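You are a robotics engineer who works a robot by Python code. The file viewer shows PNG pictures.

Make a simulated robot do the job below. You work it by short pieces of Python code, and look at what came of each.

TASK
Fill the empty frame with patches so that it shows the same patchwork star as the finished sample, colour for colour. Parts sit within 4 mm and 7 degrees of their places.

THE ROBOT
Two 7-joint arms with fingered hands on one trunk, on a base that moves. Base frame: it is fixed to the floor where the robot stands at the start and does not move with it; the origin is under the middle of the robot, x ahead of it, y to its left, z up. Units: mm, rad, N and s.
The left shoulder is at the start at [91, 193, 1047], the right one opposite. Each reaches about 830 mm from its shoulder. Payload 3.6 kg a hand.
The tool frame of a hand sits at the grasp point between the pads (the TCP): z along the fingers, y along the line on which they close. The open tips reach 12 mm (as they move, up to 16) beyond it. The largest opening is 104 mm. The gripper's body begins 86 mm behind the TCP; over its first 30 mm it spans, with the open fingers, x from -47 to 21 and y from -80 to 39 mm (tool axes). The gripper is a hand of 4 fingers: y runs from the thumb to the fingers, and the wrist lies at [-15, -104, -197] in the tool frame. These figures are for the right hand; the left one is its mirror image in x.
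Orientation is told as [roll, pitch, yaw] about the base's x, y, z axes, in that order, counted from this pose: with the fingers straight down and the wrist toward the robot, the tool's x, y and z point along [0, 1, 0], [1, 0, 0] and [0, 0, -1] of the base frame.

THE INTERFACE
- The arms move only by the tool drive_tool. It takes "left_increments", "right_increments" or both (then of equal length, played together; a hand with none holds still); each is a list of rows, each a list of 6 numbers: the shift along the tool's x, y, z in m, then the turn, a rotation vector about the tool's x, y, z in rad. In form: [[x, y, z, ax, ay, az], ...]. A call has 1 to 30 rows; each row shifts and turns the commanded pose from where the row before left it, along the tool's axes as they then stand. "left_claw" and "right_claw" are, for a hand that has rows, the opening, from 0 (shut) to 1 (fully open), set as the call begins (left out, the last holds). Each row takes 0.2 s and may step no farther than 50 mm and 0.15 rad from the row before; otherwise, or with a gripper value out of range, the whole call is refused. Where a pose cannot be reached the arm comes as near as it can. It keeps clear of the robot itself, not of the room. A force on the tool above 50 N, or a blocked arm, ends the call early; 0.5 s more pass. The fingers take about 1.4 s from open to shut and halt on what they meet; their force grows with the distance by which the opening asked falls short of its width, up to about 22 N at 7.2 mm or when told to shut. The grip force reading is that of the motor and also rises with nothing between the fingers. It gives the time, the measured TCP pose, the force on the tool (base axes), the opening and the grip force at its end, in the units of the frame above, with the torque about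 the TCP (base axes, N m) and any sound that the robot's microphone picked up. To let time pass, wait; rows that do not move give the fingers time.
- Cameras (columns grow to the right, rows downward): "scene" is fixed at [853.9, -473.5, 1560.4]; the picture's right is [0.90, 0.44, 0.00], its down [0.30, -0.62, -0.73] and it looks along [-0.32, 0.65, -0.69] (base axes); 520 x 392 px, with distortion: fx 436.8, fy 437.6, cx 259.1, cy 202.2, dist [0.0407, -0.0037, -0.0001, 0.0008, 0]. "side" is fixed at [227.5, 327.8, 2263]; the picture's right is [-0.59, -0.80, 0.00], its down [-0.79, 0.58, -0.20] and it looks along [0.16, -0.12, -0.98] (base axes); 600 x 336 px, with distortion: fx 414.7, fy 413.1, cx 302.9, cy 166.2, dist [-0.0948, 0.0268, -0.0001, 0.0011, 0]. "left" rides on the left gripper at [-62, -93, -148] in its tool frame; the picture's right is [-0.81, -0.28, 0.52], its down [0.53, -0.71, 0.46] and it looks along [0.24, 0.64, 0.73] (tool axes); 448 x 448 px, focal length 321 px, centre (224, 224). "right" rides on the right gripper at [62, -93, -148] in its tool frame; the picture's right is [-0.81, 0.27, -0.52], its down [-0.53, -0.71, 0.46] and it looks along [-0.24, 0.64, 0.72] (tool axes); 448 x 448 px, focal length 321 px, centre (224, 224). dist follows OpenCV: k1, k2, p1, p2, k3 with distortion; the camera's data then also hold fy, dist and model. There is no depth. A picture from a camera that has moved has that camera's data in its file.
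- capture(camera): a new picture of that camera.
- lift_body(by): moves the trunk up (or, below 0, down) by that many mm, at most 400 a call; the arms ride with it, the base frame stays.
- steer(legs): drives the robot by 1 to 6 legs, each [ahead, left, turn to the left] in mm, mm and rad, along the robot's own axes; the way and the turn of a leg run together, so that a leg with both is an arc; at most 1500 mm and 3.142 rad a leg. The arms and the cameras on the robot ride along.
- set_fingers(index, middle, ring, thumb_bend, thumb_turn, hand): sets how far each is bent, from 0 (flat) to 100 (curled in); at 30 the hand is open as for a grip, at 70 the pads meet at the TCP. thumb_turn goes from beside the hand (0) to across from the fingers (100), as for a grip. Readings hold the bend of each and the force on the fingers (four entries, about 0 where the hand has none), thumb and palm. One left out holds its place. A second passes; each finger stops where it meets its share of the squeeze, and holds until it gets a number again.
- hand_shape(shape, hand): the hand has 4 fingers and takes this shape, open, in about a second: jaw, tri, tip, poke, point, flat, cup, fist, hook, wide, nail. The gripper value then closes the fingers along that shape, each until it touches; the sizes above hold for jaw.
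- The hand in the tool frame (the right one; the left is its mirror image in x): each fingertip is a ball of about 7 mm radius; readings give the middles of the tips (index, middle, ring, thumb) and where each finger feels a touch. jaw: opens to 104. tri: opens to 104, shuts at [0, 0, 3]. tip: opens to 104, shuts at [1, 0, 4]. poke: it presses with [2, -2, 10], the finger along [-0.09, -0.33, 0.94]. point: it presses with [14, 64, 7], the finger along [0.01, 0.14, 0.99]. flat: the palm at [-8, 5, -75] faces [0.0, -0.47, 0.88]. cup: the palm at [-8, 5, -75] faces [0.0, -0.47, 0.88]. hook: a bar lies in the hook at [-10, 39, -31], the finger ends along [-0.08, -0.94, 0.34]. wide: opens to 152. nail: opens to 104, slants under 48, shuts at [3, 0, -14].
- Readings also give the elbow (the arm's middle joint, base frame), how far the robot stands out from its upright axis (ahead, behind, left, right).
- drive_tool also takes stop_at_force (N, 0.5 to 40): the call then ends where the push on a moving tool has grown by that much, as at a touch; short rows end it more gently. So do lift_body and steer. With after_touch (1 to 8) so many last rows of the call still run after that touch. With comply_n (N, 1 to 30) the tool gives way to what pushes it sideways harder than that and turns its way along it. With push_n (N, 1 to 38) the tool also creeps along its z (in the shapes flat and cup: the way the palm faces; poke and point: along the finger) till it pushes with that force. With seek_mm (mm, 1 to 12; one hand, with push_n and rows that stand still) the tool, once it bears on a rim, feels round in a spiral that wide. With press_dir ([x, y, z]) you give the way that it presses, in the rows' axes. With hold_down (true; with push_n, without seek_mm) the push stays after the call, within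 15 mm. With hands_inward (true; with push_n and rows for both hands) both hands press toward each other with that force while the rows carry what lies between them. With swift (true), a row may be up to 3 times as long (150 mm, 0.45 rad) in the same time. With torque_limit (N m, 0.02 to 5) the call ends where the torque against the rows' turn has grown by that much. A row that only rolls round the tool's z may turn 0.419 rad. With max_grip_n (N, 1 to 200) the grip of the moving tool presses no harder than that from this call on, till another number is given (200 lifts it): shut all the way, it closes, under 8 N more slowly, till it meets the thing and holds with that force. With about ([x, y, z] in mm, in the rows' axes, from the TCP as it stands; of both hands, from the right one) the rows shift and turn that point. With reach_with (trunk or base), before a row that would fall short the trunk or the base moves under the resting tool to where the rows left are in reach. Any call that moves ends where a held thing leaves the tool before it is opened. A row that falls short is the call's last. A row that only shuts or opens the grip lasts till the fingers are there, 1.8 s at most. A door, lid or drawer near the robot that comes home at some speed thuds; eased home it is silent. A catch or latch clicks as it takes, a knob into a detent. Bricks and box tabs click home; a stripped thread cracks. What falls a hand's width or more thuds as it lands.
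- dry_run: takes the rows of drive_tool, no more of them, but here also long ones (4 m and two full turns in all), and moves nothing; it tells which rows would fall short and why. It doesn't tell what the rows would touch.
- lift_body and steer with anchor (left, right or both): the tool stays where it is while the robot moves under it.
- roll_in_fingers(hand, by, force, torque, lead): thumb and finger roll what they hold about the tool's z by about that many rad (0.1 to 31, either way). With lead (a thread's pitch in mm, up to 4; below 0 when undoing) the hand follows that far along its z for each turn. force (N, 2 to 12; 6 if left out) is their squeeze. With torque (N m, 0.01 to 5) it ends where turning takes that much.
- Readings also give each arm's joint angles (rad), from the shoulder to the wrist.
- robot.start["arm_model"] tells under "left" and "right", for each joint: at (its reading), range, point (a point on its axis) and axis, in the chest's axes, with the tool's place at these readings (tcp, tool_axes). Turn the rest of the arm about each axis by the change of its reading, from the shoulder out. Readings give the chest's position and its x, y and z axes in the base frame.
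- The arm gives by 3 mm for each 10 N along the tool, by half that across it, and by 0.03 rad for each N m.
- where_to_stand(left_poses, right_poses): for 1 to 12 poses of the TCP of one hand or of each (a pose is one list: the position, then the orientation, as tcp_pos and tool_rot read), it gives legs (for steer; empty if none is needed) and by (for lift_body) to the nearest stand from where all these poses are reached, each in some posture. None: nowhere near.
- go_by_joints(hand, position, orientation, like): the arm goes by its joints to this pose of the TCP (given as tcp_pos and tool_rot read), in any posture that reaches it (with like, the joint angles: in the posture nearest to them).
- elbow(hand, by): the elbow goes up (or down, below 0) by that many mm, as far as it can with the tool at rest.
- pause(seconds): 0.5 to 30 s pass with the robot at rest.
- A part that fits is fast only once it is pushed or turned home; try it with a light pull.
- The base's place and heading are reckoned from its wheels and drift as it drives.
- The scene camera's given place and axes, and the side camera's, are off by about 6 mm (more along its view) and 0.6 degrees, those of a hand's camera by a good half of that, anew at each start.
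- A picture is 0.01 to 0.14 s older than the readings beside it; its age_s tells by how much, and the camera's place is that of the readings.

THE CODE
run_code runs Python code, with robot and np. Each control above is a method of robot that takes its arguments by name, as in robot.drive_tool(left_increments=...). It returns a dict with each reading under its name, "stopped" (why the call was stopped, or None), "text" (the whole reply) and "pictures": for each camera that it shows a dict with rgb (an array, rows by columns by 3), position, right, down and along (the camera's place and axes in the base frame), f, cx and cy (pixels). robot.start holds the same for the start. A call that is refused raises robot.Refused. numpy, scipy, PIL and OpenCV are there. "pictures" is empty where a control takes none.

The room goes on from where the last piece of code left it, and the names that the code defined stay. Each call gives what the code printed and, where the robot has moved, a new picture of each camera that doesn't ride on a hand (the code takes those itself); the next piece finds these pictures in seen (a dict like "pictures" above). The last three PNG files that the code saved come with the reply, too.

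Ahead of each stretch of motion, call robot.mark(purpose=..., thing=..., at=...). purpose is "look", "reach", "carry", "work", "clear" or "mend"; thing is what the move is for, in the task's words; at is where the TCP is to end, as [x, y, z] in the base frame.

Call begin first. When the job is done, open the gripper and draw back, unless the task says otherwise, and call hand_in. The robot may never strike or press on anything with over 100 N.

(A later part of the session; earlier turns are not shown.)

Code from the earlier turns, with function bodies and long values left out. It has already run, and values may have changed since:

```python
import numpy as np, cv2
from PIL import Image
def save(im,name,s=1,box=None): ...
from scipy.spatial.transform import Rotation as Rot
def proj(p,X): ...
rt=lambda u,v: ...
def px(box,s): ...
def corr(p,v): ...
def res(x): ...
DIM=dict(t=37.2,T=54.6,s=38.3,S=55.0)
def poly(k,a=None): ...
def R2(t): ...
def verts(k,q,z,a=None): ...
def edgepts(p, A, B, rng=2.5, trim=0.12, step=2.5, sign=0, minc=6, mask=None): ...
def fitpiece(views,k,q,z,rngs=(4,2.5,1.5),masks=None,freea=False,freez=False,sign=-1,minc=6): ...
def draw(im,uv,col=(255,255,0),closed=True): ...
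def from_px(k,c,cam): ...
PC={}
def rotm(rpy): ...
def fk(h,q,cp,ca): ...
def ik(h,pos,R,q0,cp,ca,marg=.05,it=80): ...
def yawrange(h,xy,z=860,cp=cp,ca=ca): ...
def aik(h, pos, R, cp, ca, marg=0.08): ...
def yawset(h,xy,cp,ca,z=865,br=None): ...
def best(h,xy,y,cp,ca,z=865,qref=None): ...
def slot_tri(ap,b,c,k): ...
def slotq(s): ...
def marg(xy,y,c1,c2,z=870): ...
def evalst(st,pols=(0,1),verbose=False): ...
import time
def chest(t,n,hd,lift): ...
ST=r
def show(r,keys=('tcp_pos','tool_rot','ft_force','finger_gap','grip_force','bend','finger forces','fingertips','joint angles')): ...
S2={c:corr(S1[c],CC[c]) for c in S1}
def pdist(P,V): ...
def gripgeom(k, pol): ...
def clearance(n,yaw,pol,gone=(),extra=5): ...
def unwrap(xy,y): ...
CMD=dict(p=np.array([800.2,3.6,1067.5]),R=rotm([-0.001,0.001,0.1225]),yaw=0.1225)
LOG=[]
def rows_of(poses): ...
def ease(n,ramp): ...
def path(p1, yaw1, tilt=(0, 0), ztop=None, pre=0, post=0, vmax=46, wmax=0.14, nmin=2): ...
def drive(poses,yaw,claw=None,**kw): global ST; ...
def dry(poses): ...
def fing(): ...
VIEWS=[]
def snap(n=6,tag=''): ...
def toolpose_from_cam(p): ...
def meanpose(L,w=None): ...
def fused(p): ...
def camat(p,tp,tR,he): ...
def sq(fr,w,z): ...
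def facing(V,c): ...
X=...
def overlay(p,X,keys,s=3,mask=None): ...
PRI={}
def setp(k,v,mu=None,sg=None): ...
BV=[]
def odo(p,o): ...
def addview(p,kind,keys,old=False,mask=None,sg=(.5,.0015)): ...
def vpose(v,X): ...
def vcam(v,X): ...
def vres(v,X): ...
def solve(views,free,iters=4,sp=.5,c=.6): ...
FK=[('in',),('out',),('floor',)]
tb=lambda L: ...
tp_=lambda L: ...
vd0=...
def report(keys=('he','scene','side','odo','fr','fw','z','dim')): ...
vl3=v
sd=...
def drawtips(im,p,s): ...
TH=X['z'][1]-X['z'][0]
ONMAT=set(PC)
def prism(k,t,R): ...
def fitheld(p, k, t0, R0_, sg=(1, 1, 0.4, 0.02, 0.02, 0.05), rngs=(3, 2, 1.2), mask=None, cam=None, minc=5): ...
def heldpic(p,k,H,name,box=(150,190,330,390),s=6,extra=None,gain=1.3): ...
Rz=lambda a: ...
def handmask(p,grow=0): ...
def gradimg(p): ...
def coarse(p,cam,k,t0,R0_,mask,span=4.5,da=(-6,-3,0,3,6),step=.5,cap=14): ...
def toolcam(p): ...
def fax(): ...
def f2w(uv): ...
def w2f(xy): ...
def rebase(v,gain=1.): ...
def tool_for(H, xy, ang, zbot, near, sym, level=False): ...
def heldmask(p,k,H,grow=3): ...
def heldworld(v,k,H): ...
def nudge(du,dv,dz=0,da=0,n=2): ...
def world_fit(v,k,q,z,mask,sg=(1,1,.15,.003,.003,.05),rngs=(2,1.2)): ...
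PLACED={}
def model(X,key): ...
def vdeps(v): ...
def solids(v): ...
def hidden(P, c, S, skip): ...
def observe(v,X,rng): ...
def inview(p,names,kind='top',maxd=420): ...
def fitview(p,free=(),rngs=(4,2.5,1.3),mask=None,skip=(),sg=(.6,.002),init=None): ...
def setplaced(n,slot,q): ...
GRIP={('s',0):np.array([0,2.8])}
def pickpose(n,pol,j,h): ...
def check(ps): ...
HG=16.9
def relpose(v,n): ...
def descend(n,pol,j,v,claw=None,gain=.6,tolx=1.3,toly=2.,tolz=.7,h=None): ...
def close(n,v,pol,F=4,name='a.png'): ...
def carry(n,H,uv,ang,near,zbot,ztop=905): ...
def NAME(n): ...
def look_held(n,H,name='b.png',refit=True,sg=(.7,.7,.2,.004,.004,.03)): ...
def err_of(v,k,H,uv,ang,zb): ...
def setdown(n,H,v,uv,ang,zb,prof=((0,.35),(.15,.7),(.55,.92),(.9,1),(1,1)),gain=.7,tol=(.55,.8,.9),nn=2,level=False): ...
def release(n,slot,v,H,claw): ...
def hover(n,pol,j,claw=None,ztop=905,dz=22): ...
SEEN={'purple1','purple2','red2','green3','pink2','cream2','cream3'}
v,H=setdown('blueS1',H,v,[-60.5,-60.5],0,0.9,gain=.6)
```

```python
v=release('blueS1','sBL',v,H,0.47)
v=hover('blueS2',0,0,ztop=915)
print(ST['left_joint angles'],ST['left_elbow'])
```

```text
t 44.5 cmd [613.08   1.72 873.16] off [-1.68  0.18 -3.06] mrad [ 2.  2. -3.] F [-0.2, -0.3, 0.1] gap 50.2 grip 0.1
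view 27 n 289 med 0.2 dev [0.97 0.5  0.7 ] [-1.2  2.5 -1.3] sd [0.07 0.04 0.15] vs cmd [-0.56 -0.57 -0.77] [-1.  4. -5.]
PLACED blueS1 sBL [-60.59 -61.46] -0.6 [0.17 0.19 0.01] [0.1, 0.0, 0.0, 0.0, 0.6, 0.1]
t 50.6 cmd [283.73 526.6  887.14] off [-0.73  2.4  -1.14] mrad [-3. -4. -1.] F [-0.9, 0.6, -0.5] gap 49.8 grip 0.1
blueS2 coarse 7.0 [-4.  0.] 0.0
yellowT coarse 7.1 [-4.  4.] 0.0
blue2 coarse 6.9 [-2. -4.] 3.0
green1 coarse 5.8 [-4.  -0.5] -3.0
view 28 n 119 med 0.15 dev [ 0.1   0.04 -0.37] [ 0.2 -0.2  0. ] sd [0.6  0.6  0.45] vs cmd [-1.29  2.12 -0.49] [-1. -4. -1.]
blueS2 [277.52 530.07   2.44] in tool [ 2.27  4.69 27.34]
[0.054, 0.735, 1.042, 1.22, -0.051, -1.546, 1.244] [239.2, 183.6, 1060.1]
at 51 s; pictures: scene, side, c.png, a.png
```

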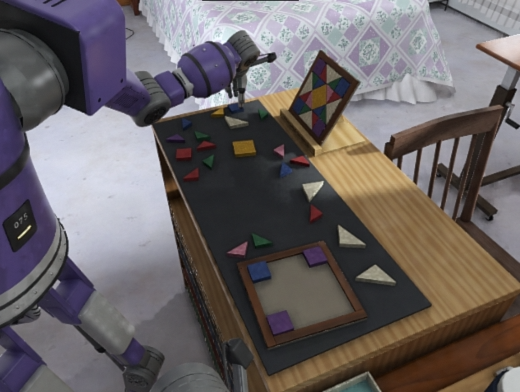

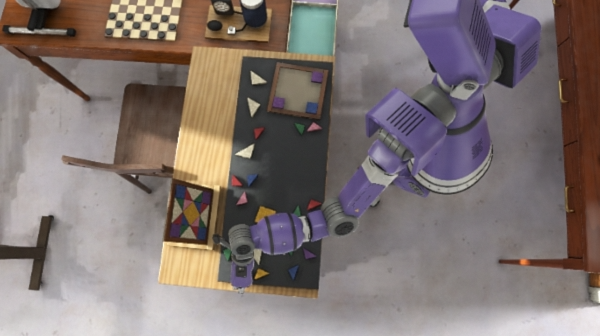

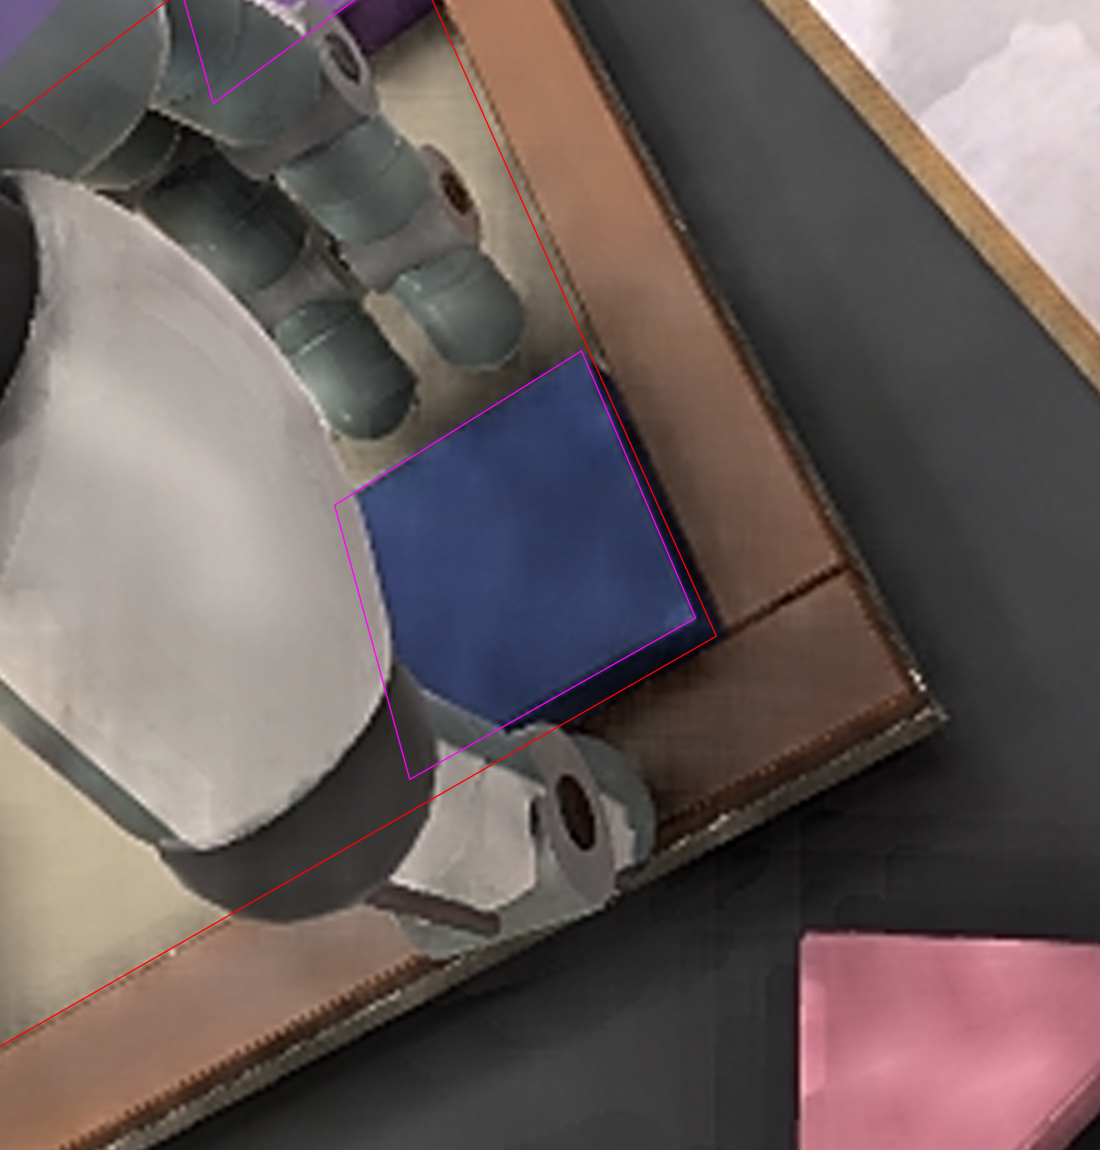

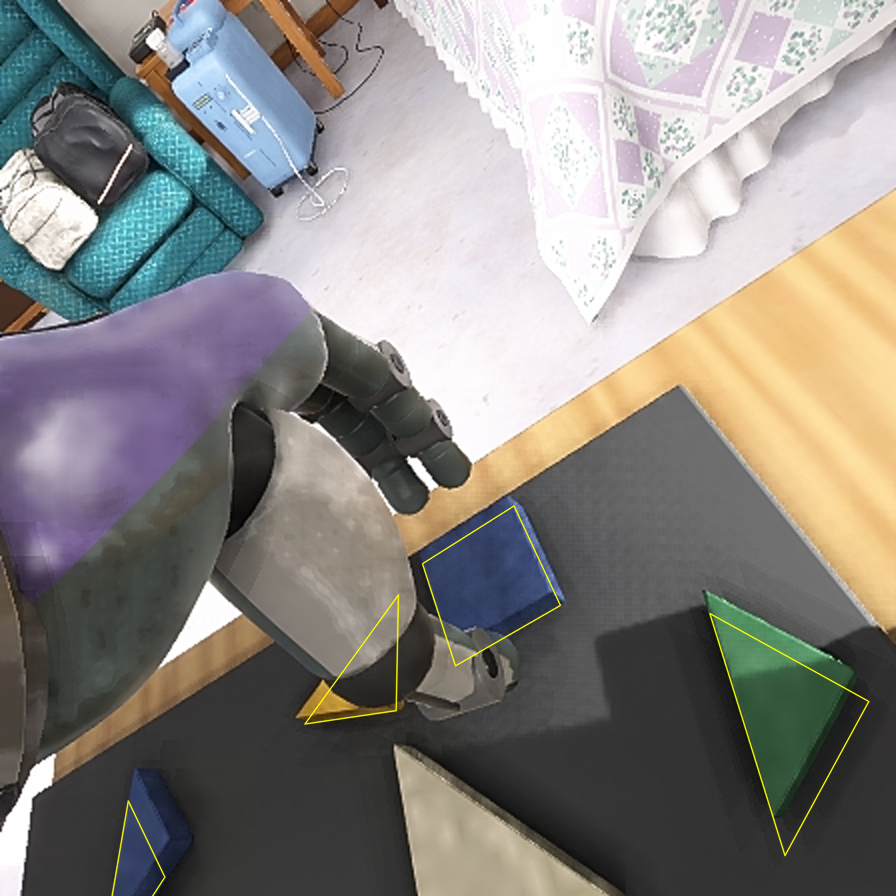

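```python
v=BV[28]; p=v['p']; X[v['dk']][:]=0; cam=vcam(v,X); m=handmask(p,2)
S2['side']=vcam(vd0,X)
for o in ['blueS2','green1','blue2','yellowT']:
    x,i=fitpiece([S2['side']],PC[o]['k'],PC[o]['q'],X['z'][1],rngs=(2,1.5,1)); q=x[:3]; X['p_'+o]=q.copy()
    t,R=coarse(p,cam,PC[o]['k'],np.r_[q[:2],X['z'][1]],Rz(q[2]),m,span=11,da=(-3,0,3)); print(o,q,t)
save(p['rgb'],'a.png',5,(180,220,448,448))
```

```text
coarse 10.2 [-9.5  4.5] 0.0
blueS2 [281.95 528.35   2.43] [272.45 532.85 859.28]
coarse 12.9 [-9.  5.] 0.0
green1 [372.64 528.31   0.6 ] [363.64 533.31 859.28]
coarse 9.4 [-9.  5.] 0.0
blue2 [192.97 389.44   0.61] [183.97 394.44 859.28]
coarse 7.2 [-7.   2.5] -3.0
yellowT [252.04 481.19  -0.24] [245.04 483.69 859.28]
at 51 s; pictures: a.png
```

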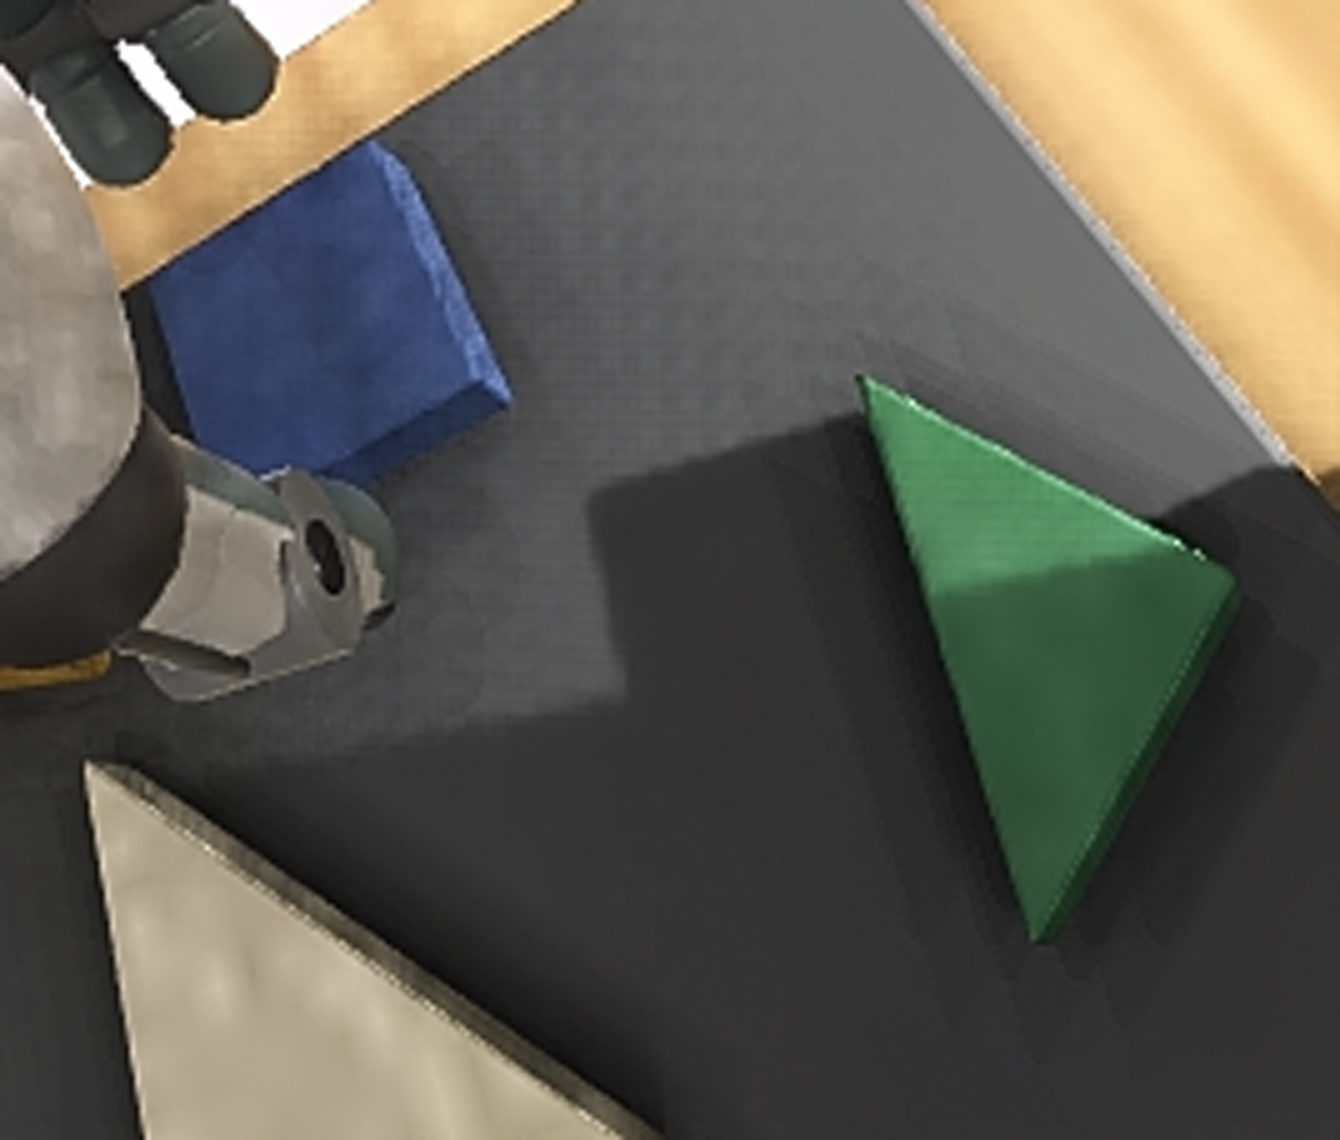

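```python
X[v['dk']][:3]=[9.2,-4.8,0]; v['onmat']=['blueS2','green1','blue2','cream4']; v['keys']=tb(v['onmat'])
PRI[v['dk']][1][:3]=20
for rng in (3,2,1.3): observe(v,X,rng); solve([v],[v['dk']],2,c=1)
print(X[v['dk']],np.median(np.abs(vres(v,X))))
PRI[v['dk']][1][:3]=.6
w=BV[27]; X[w['dk']][:]=X[BV[26]['dk']]+np.r_[BV[26]['pose'][0]-w['pose'][0],Rot.from_matrix(BV[26]['pose'][1]@w['pose'][1].T).as_rotvec()]; X['q_blueS1'][:]=PRI['q_blueS1'][0]
for rng in (2,1.3): observe(w,X,rng); solve([w],[w['dk'],'q_blueS1'],2)
print(w2f(X['q_blueS1']),np.median(np.abs(vres(w,X))))
def globalba(views,iters=4,reobs=True):
    global sd,TH
    keys=sorted({k for w in views for k in vdeps(w)})
    f0=X['fr'].copy()
    for k in keys:
        if k.startswith('q_'): PRI[k][1][:]=[8,8,.05]
    sd=solve(views,keys,iters,c=2.)
    if reobs:
        for w in views: observe(w,X,1.3)
    sd=solve(views,keys,2)
    for k in keys:
        if k.startswith('q_'): PRI[k][0][:]=X[k]; PRI[k][1][:]=[.7,.7,.02]
    DIM.update(dict(zip('tTsS',X['dim']))); TH=X['z'][1]-X['z'][0]
    np.set_printoptions(precision=3);report();np.set_printoptions(precision=2)
use=[BV[i] for i in (0,1,2,3,4,5,6,7,8,10,14,15,17,19,20,22,24,27,28)]
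PRI['z'][1][0]=1.2
t0=time.time(); globalba(use); print(time.time()-t0)
for w in use[4:]: print(w['dk'],X[w['dk']][:3],np.round(X[w['dk']][3:]*1000,1),round(np.median(np.abs(vres(w,X))),2))
for n in PLACED: print(n,w2f(X['q_'+n]),np.degrees(X['q_'+n][2]-X['fr'][2]))
```

```text
[ 8.74 -4.84 -0.43 -0.   -0.   -0.  ] 0.22080699927191694
[-60.53 -60.46] 0.16679742119749252
he [ 0.295  1.944 -4.973  0.003 -0.002 -0.002] +- [0.596 0.554 0.755 0.001 0.001 0.001]
scene [-6.124  2.631 -2.284  0.001 -0.002 -0.009] +- [1.621 1.308 1.454 0.001 0.001 0.001]
side [ 0.158  3.481 -7.12   0.001 -0.003  0.004] +- [4.853 4.141 1.909 0.003 0.003 0.002]
odo [-0.186  0.049 -0.001] +- [0.616 0.631 0.002]
fr [698.734   0.029   0.771] +- [0.442 0.458 0.001]
fw [80.47  96.033] +- [0.086 0.101]
z [848.012 859.028 854.106 859.33 ] +- [0.967 0.966 0.969 0.968]
dim [38.18  54.894 38.827 55.519] +- [0.051 0.091 0.05  0.106]
14.688042402267456
v4 [ 0.14 -0.04 -0.02] [-0.8 -0.7  0.2] 0.1
v5 [-0.09  0.01 -0.2 ] [-0.9  0.9  0. ] 0.13
v6 [0.27 1.02 0.31] [ 2.  -0.5  0.2] 0.07
v7 [-0.53 -0.59  0.1 ] [-0.2 -0.7 -1.2] 0.1
v8 [-0.73 -0.04  0.45] [-0.9  0.2 -0.8] 0.11
v10 [-0.04 -0.57 -0.38] [ 0.5 -1.1 -3.2] 0.12
v14 [ 0.6  -0.01  0.11] [0.2 1.5 0.2] 0.08
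v15 [ 0.51  0.76 -0.63] [0.3 2.7 1.5] 0.09
v17 [-0.55 -0.17  0.35] [-0.5  1.4  1.4] 0.1
v19 [-0.6  -0.49  0.86] [0.6 1.4 0.3] 0.09
v20 [ 0.35  0.05 -0.19] [1.2 0.6 0.5] 0.15
v22 [-0.66  0.55 -0.17] [-0.  -0.7  0.5] 0.16
v24 [-0.22 -0.05 -0.27] [-1.1  0.5  0. ] 0.14
v27 [1.52 0.3  0.2 ] [-0.2 -1.4  3. ] 0.16
v28 [ 1.18 -0.62 -0.88] [-1.4 -0.8  0.6] 0.11
purple2 [ 60.32 -60.47] 0.00030861829749841054
purple1 [-60.74  60.22] 90.15756539767055
blueS1 [-60.64 -60.56] -0.5462828530272944
at 51 s; pictures: none, as the robot has not moved
```

```python
X['dim'][:]=[38.25,54.88,38.9,55.55]; DIM.update(dict(zip('tTsS',X['dim'])))
ht=vpose(vl3,X)[0][2]-X['z'][0]; print('touch',ht)
ph=[p for p in VIEWS if p['tag']=='held blueS1'][0]; t,R=relpose(BV[22],'blueS1'); print(t)
Hh=fitheld(ph,'s',t,R,sg=(1,1,.15,.003,.003,.05),rngs=(2,1.2),minc=3); print(Hh[0])
dh=ht-13.14; HG=16.9+dh; GRIP[('s',0)]=np.array([Hh[0][0]+.2,Hh[0][1]]); LOW=12.6+dh; print(HG,GRIP,LOW)
v=BV[28]; SEEN.discard('yellowT')
print(vpose(v,X)[0]-CMD['p'],relpose(v,'blueS2')[0])
v=descend('blueS2',0,0,v,gain=.6)
H=close('blueS2',v,0)
assert ST['left_grip_force']>2.5 and ST['left_finger_gap']>33
carry('blueS2',H,[59,59],0,44,X['z'][3]+4)
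v,H=look_held('blueS2',H)
```

```text
touch 13.44693346427107
[-0.58 -0.64  5.83]
held n [(0, 0, 9), (1, 0, 10), (0, 1, 24), (1, 1, 24), (0, 2, 7)] med 0.09 shift [ 0.06 -0.17 -0.  ] deg [-0.02  0.05  0.89] sd [0.06 0.11 0.15] [0.16 0.16 0.25]
[-0.52 -0.81  5.82]
17.206933464271067 {('s', 0): array([-0.32, -0.81])} 12.906933464271068
[-0.2   1.46 -1.01] [ 2.    6.77 27.06]
t 52.1 cmd [276.42 531.24 865.22] off [ 0.78  0.36 -0.92] mrad [-3. -3. -4.] F [0.7, 0.4, -0.3] gap 49.8 grip 0.0
view 29 n 217 med 0.3 dev [ 0.03  0.44 -1.57] [-3.1  6.4  7. ] sd [0.04 0.04 0.17] vs cmd [ 0.43  0.26 -2.37] [-4.  4.  3.]
  patch in tool [ 0.22 -0.54  3.82] err [ 0.54  0.27 -2.37] [0.0, 0.1, 0.0, 0.1, 0.0, 0.1]
t 52.8 cmd [275.93 531.04 867.35] off [ 0.47 -0.04 -0.65] mrad [-3. -3. -4.] F [-0.2, -0.7, 0.3] gap 49.8 grip 0.0
view 30 n 222 med 0.3 dev [ 0.13  0.32 -1.9 ] [-2.   6.9  6.7] sd [0.04 0.04 0.17] vs cmd [ 1.1   0.36 -1.9 ] [-2.  4.  3.]
  patch in tool [ 0.29 -0.37  6.43] err [0.6  0.44 0.24] [0.0, 0.0, 0.0, 0.0, 0.1, 0.1]
t 54.2 cmd [276.7  531.3  866.03] off [ 0.9  -0.3   2.57] mrad [ 1. -7. -6.] F [-0.2, 0.4, 2.8] gap 32.8 grip 4.3
[[-7.3, 20.5, 4.2], [8.0, 21.4, 2.5], [25.4, -6.6, -57.7], [0.0, -24.2, 3.3]] [1.2, 0.5, 0.0, 0.1, 2.0, 0.1] [0.063, 0.728, 1.033, 1.155, -0.059, -1.478, 1.255] [('left_touch', [[-7.7, 18.4, 7.0], [8.8, 18.2, 7.6], None, [0.1, -20.6, 8.1]])]
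view 31 n 170 med 0.29 dev [-0.2  -0.33 -2.23] [-4.2  6.6  7.4] sd [0.04 0.05 0.18] vs cmd [0.48 0.23 0.19] [-2.  0.  1.]
coarse 9.2 [ 1.5 -2. ] 3.0
held n [(0, 1, 6), (1, 1, 9), (0, 2, 15), (1, 2, 24), (0, 3, 4)] med 0.22 shift [-0.5   0.07  0.04] deg [-0.05  0.14  0.11] sd [0.07 0.13 0.15] [0.17 0.17 0.34]
in hand [ 1.29 -2.3   7.23]
Traceback (most recent call last):
  File "code43", line 11, in <module>
    assert ST['left_grip_force']>2.5 and ST['left_finger_gap']>33
           ^^^^^^^^^^^^^^^^^^^^^^^^^^^^^^^^^^^^^^^^^^^^^^^^^^^^^^
AssertionError
at 54 s; pictures: scene, side, a.png
```

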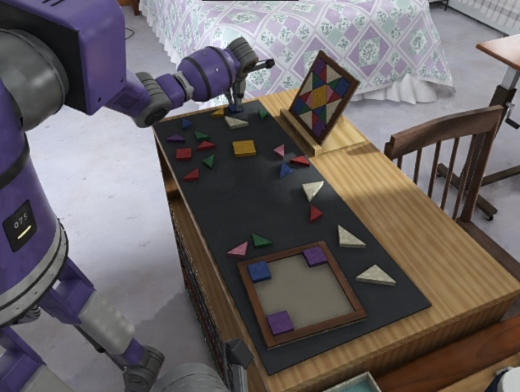

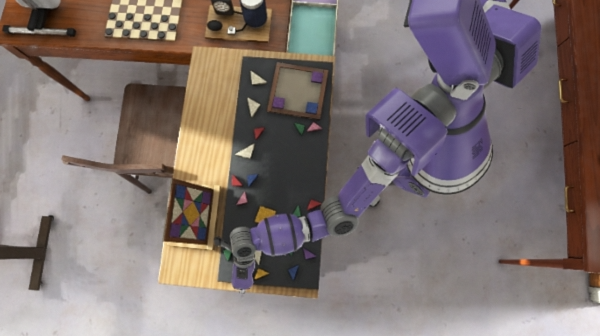

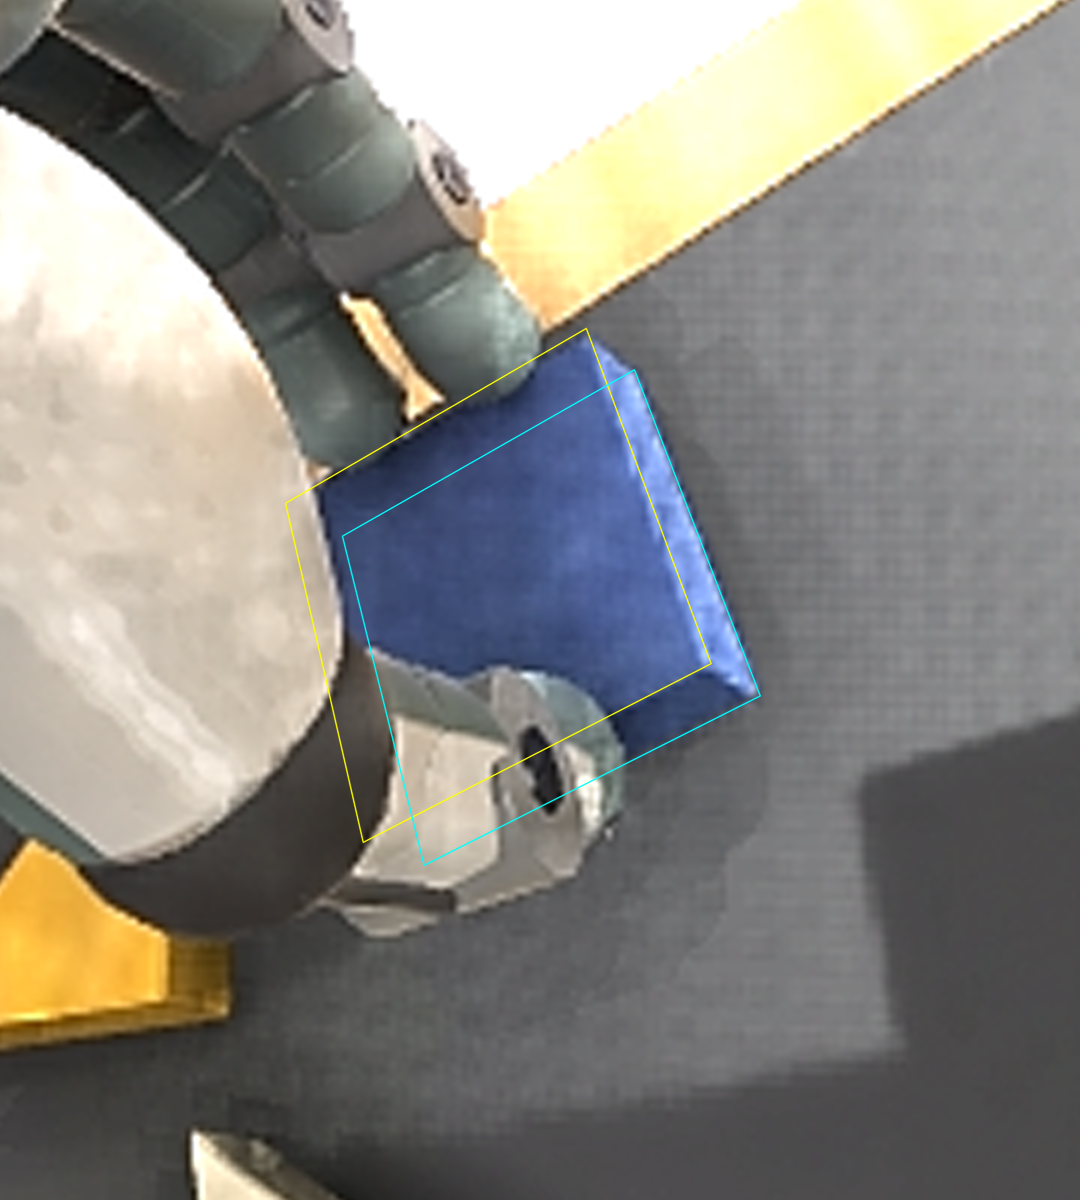

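```python
def refit(v,free='all',drop=()):
    v['onmat']=[n for n in v['onmat'] if n not in drop]; v['keys']=[k for k in v['keys'] if len(k)==1 or k[1] not in drop]
    X[v['dk']][:]=0
    for rng in (3,2,1.3):
        observe(v,X,rng); s=solve([v],[v['dk']]+['p_'+n for n in v['onmat']],3,c=max(.6,rng/3))
    print(v['onmat'],np.median(np.abs(vres(v,X))),X[v['dk']][:3],X[v['dk']][3:]*1000,s[v['dk']][:3],'h',vpose(v,X)[0][2]-X['z'][0])
Image.fromarray(overlay(vcam(BV[30],X),X,BV[30]['keys'])).save('a.png')
for i in (29,30,31): print(BV[i]['onmat']); refit(BV[i],drop=('yellowT',))
Image.fromarray(overlay(vcam(BV[30],X),X,BV[30]['keys'])).save('b.png')
```

```text
['blueS2', 'yellowT', 'blue2', 'green1']
['blueS2', 'blue2', 'green1'] 0.1995523460514257 [ 0.08  0.01 -2.52] [-0.55  4.68  0.04] [0.6  0.6  0.24] h 13.886851095310021
['blueS2', 'yellowT', 'blue2', 'green1']
['blueS2', 'blue2', 'green1'] 0.24514597249973988 [ 0.08  0.01 -2.59] [-0.36  6.55  0.05] [0.6  0.6  0.24] h 16.754457697993985
['yellowT', 'blue2', 'green1']
['blue2', 'green1'] 0.17315417740867362 [ 0.05 -0.   -3.29] [-1.1   4.31  0.04] [0.6  0.6  0.26] h 17.13846380839982
at 54 s; pictures: a.png, b.png
```

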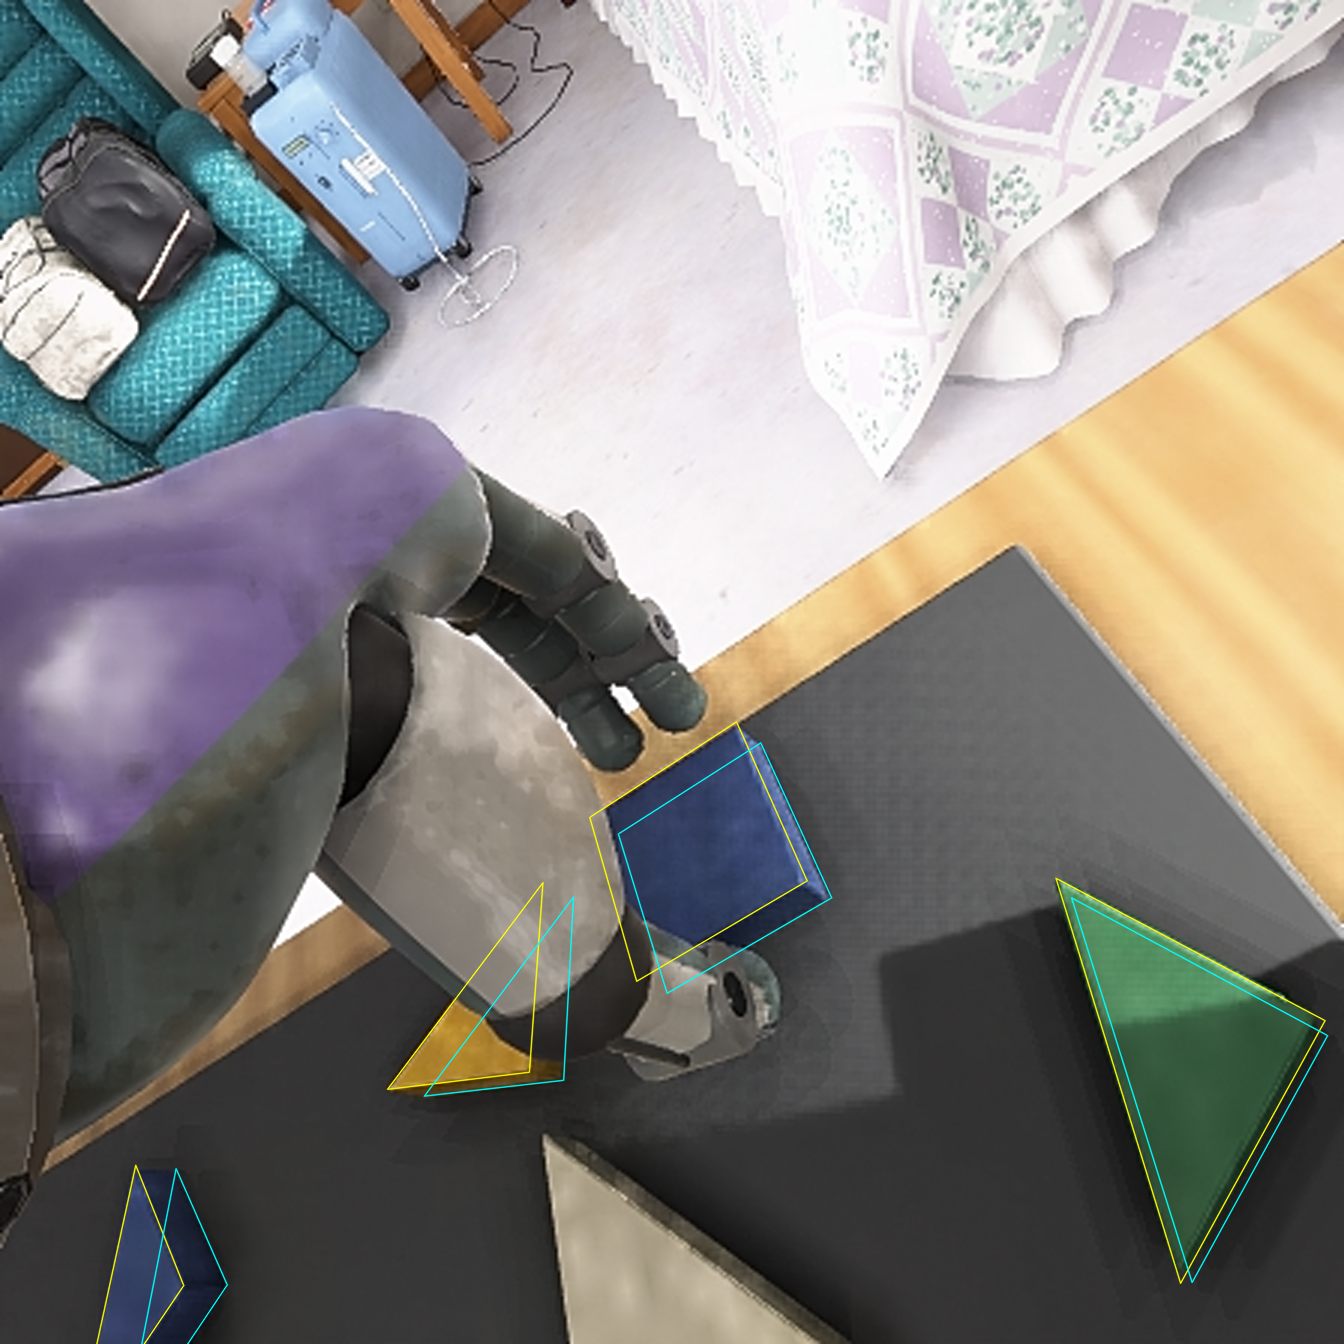

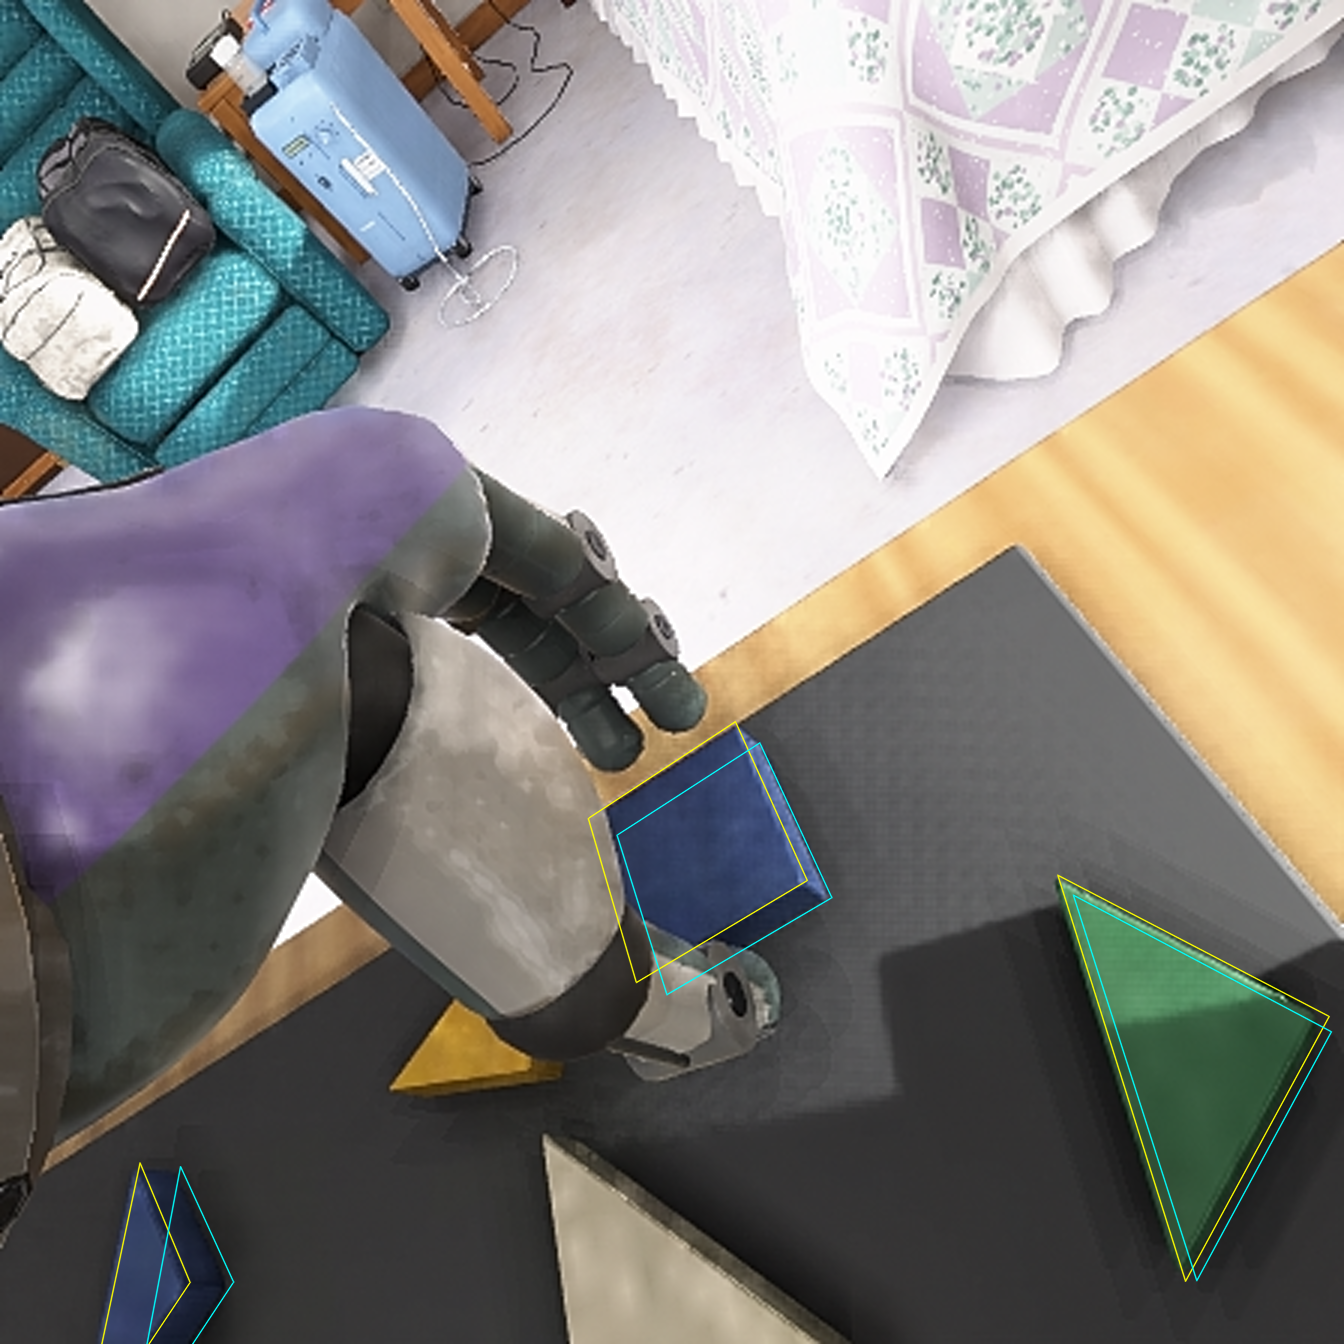

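```python
def fitview(p,free=(),rngs=(4,2.5,1.3),mask=None,skip=(),sg=(.55,.002),init=None,sp=None):
    on=inview(p,[n for n in ONMAT if n not in skip and n in SEEN]); pl=[n for n in PLACED if n not in skip]
    v=addview(p,'left',FK+tb(on)+[(a,n) for n in pl for a in('ptop','pbot')],mask=handmask(p,2) if mask is None else mask,sg=sg); v['onmat']=on; v['placed']=pl
    if init is not None: X[v['dk']][:]=init
    near=np.linalg.norm(v['pose'][0][:2]-X['fr'][:2])<290
    if not near: PRI[v['dk']][1][2]=.4; free='all'
    fr=[v['dk']]+(['p_'+n for n in on] if isinstance(free,str) else list(free))
    for rng in rngs:
        observe(v,X,rng); s=solve([v],fr,3,c=max(.6,rng/3),sp=sp or(1. if near else 2.2))
    r=vres(v,X); v['sd']=s
    print('view',len(BV)-1,'n',len(r),'med',round(float(np.median(np.abs(r))),2) if len(r) else None,'dev',X[v['dk']][:3],np.round(X[v['dk']][3:]*1000,1),'sd',s[v['dk']][:3],'vs cmd',vpose(v,X)[0]-p['cmd'][0],np.round(Rot.from_matrix(vpose(v,X)[1]@p['cmd'][1].T).as_rotvec()*1000))
    return v
import inspect
_edgepts=edgepts
def edgepts(p,A,B,rng=2.5,trim=.12,step=2.5,sign=0,minc=6,mask=None):
    E=_edgepts(p,A,B,rng,trim,step,sign,minc,mask)
    if sign==-1 and np.linalg.norm(A-B)<100:   # a sunlit side face is brighter than the top
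        F=_edgepts(p,A,B,rng,trim,step,1,minc,mask)
        if sum(o[3] for o in F)>2*sum(o[3] for o in E): return F
    return E
X['p_green1'][:]=X['p_green1']+0
robot.mark(purpose='mend',thing='blue square patch',at=[277,531,865])
CMD['p'][2]+=.9
tp,tR=vpose(BV[31],X); t=tp+tR@H[0]; R=tR@H[1]; X['p_blueS2'][:]=[t[0],t[1],np.arctan2(R[1,0],R[0,0])]; ONMAT.add('blueS2')
pos,y=pickpose('blueS2',0,0,HG-.2); print(pos,CMD['p'],np.degrees([y,CMD['yaw']]))
p0=CMD['p'].copy(); pos[:2]=p0[:2]+(pos-p0)[:2]*.6; R_=CMD['R']
drive([(p0,R_),(p0,R_),(p0,R_),((p0+pos)/2,R_),(pos,R_)],CMD['yaw'],claw=.47)
p=snap(4,'down blueS2'); v=fitview(p,rngs=(3,2,1.3)); print(relpose(v,'blueS2')[0],ST['left_finger forces'])
Image.fromarray(overlay(vcam(v,X),X,v['keys'])).save('a.png')
```

```text
[277.5  529.69 865.02] [276.7  531.3  866.93] [136.17 139.01]
t 56.2 cmd [277.18 530.34 865.02] off [-2.18 -1.04 -0.12] mrad [-1. -6. -6.] F [0.6, -0.8, -0.1] gap 49.7 grip 0.0
view 32 n 150 med 0.21 dev [ 0.07  0.   -0.02] [0.1 0.1 0. ] sd [0.55 0.55 0.39] vs cmd [-1.73 -0.85  0.06] [ 1. -5. -5.]
[-3.03 -1.18  6.05] [0.1, 0.0, 0.0, 0.1, 0.0, 0.1]
at 56 s; pictures: scene, side, a.png
```

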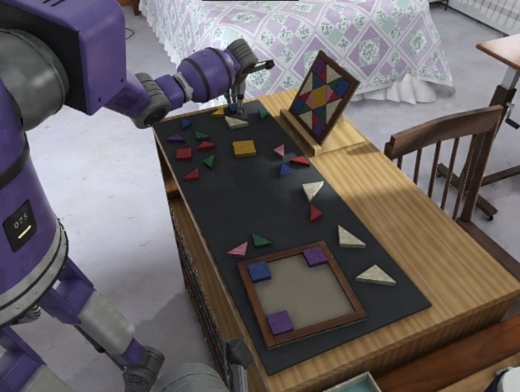

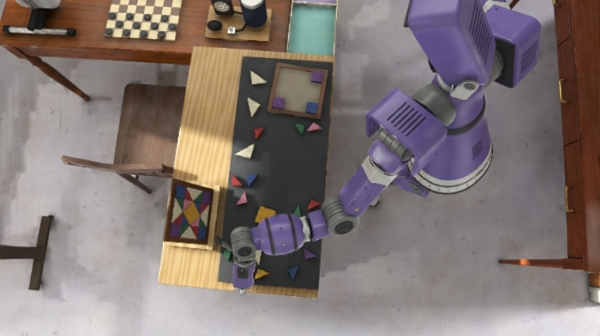

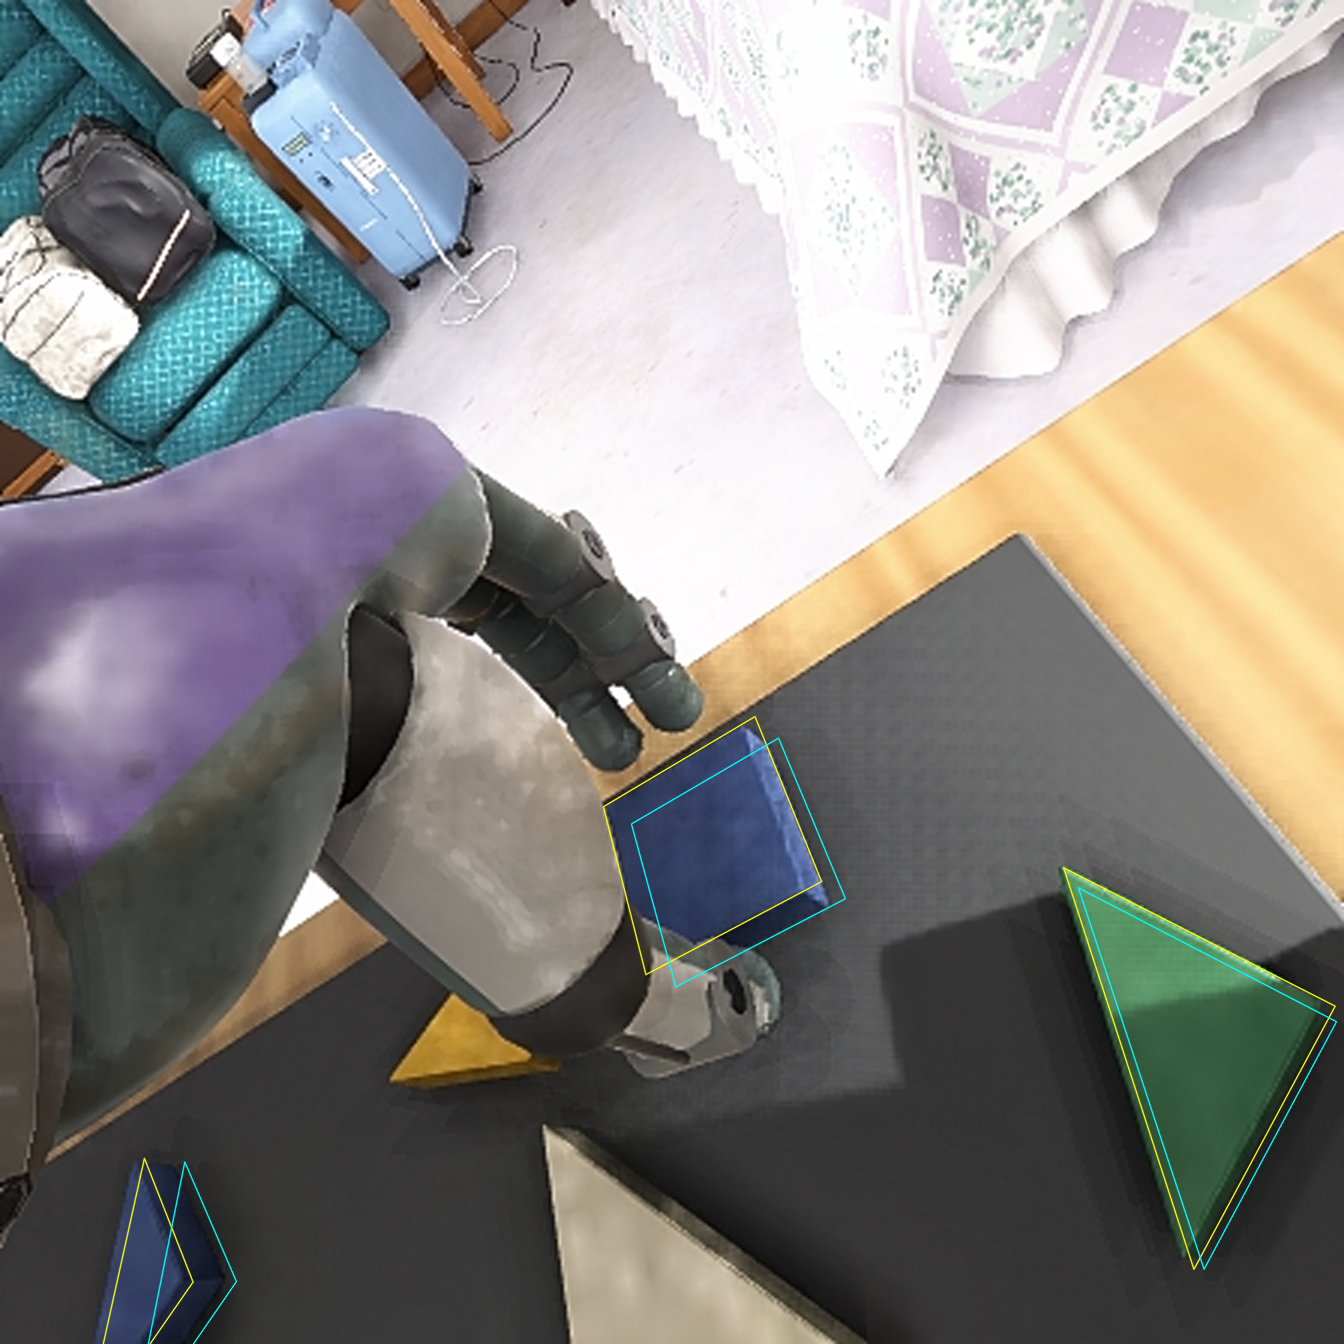

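```python
_fitview=fitview
def fitview(p,free=(),rngs=(4,2.5,1.3),mask=None,skip=(),sg=(.55,.002),init=None,sp=None,target=None):
    pose=fused(p); near=np.linalg.norm(pose[0][:2]-X['fr'][:2])<290
    if near: return _fitview(p,free,rngs,mask,skip,sg,init,sp)
    # far from the frame: trust the readings for the hand, and find only the wanted patch in the picture
    v=addview(p,'left',[],mask=handmask(p,1),sg=sg); v['onmat']=[]; v['placed']=[]; v['far']=True
    n=target or (free[0][2:] if len(free) and not isinstance(free,str) else None)
    if n:
        q=X['p_'+n]; k=PC[n]['k']; cam=vcam(v,X)
        t,R=coarse(p,cam,k,np.r_[q[:2],X['z'][1]],Rz(q[2]),v['mask'],span=5,da=(-4,-2,0,2,4))
        t,R=fitheld(p,k,t,R,sg=(1,1,.01,.001,.001,.05),rngs=(2,1.2),mask=v['mask'],cam=cam,minc=3); X['p_'+n][:]=[t[0],t[1],np.arctan2(R[1,0],R[0,0])]
        v['keys']=tb([n])
    print('far view',len(BV)-1,'vs cmd',pose[0]-p['cmd'][0],np.round(Rot.from_matrix(pose[1]@p['cmd'][1].T).as_rotvec()*1000)); return v
def hover(n,pol,j,claw=None,ztop=905,dz=22):
    pos,y=pickpose(n,pol,j,HG); ps=path(pos+[0,0,dz],y,ztop=ztop,pre=2,post=0); check(ps)
    robot.mark(purpose='reach',thing=NAME(n),at=[float(a) for a in pos]); drive(ps,y,claw=claw)
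    p=snap(6,'hover '+n); SEEN.add(n); v=fitview(p,free=['p_'+n],rngs=(3,2,1.3))
    Image.fromarray(overlay(vcam(v,X),X,v['keys'],s=2)).save('a.png'); print(n,X['p_'+n],'in tool',relpose(v,n)[0],ST['left_joint angles'],ST['left_elbow']); return v
v=fitview(p,free=['p_blueS2']); print(relpose(v,'blueS2')[0])
Image.fromarray(overlay(vcam(v,X),X,v['keys'],s=2)).save('b.png')
t=relpose(v,'blueS2')[0]; assert abs(t[0])<2.5 and abs(t[1])<3.5
rebase(v,.5)
H=close('blueS2',v,0)
```

```text
coarse 10.5 [-3. -2.] -2.0
held n [(0, 1, 12), (1, 1, 11), (0, 2, 23), (1, 2, 24), (0, 3, 23)] med 0.4 shift [ 0.35 -0.13  0.  ] deg [ 0.01 -0.01  0.42] sd [0.07 0.07 0.01] [0.06 0.06 0.3 ]
far view 33 vs cmd [-1.8  -0.85  0.07] [ 1. -5. -5.]
[ 0.28 -0.65  6.07]
t 57.3 cmd [276.28 529.91 865.06] off [-1.18 -0.31  0.24] mrad [-1. -3. -3.] F [0.4, 1.0, -0.1] gap 36.0 grip 3.8
[[-8.1, 24.2, 4.4], [8.8, 24.6, 5.1], [24.4, -6.4, -55.5], [0.4, -25.2, 2.7]] [1.0, 1.3, 0.0, 0.1, 2.2, 0.0] [0.061, 0.721, 1.033, 1.161, -0.059, -1.478, 1.257] [('left_touch', [[-7.9, 17.8, 5.3], [9.2, 18.5, 6.1], None, [-0.2, -21.3, 5.4]])]
far view 34 vs cmd [-0.78 -0.19  0.48] [ 0. -3. -3.]
coarse 9.4 [0. 0.] 0.0
held n [(0, 1, 8), (1, 1, 10), (0, 2, 24), (1, 2, 24), (0, 3, 7)] med 0.32 shift [ 0.02 -0.16 -0.01] deg [-0.02 -0.19 -0.8 ] sd [0.07 0.12 0.15] [0.16 0.16 0.32]
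in hand [ 0.3 -0.8  6.5]
at 57 s; pictures: scene, side, b.png, a.png
```

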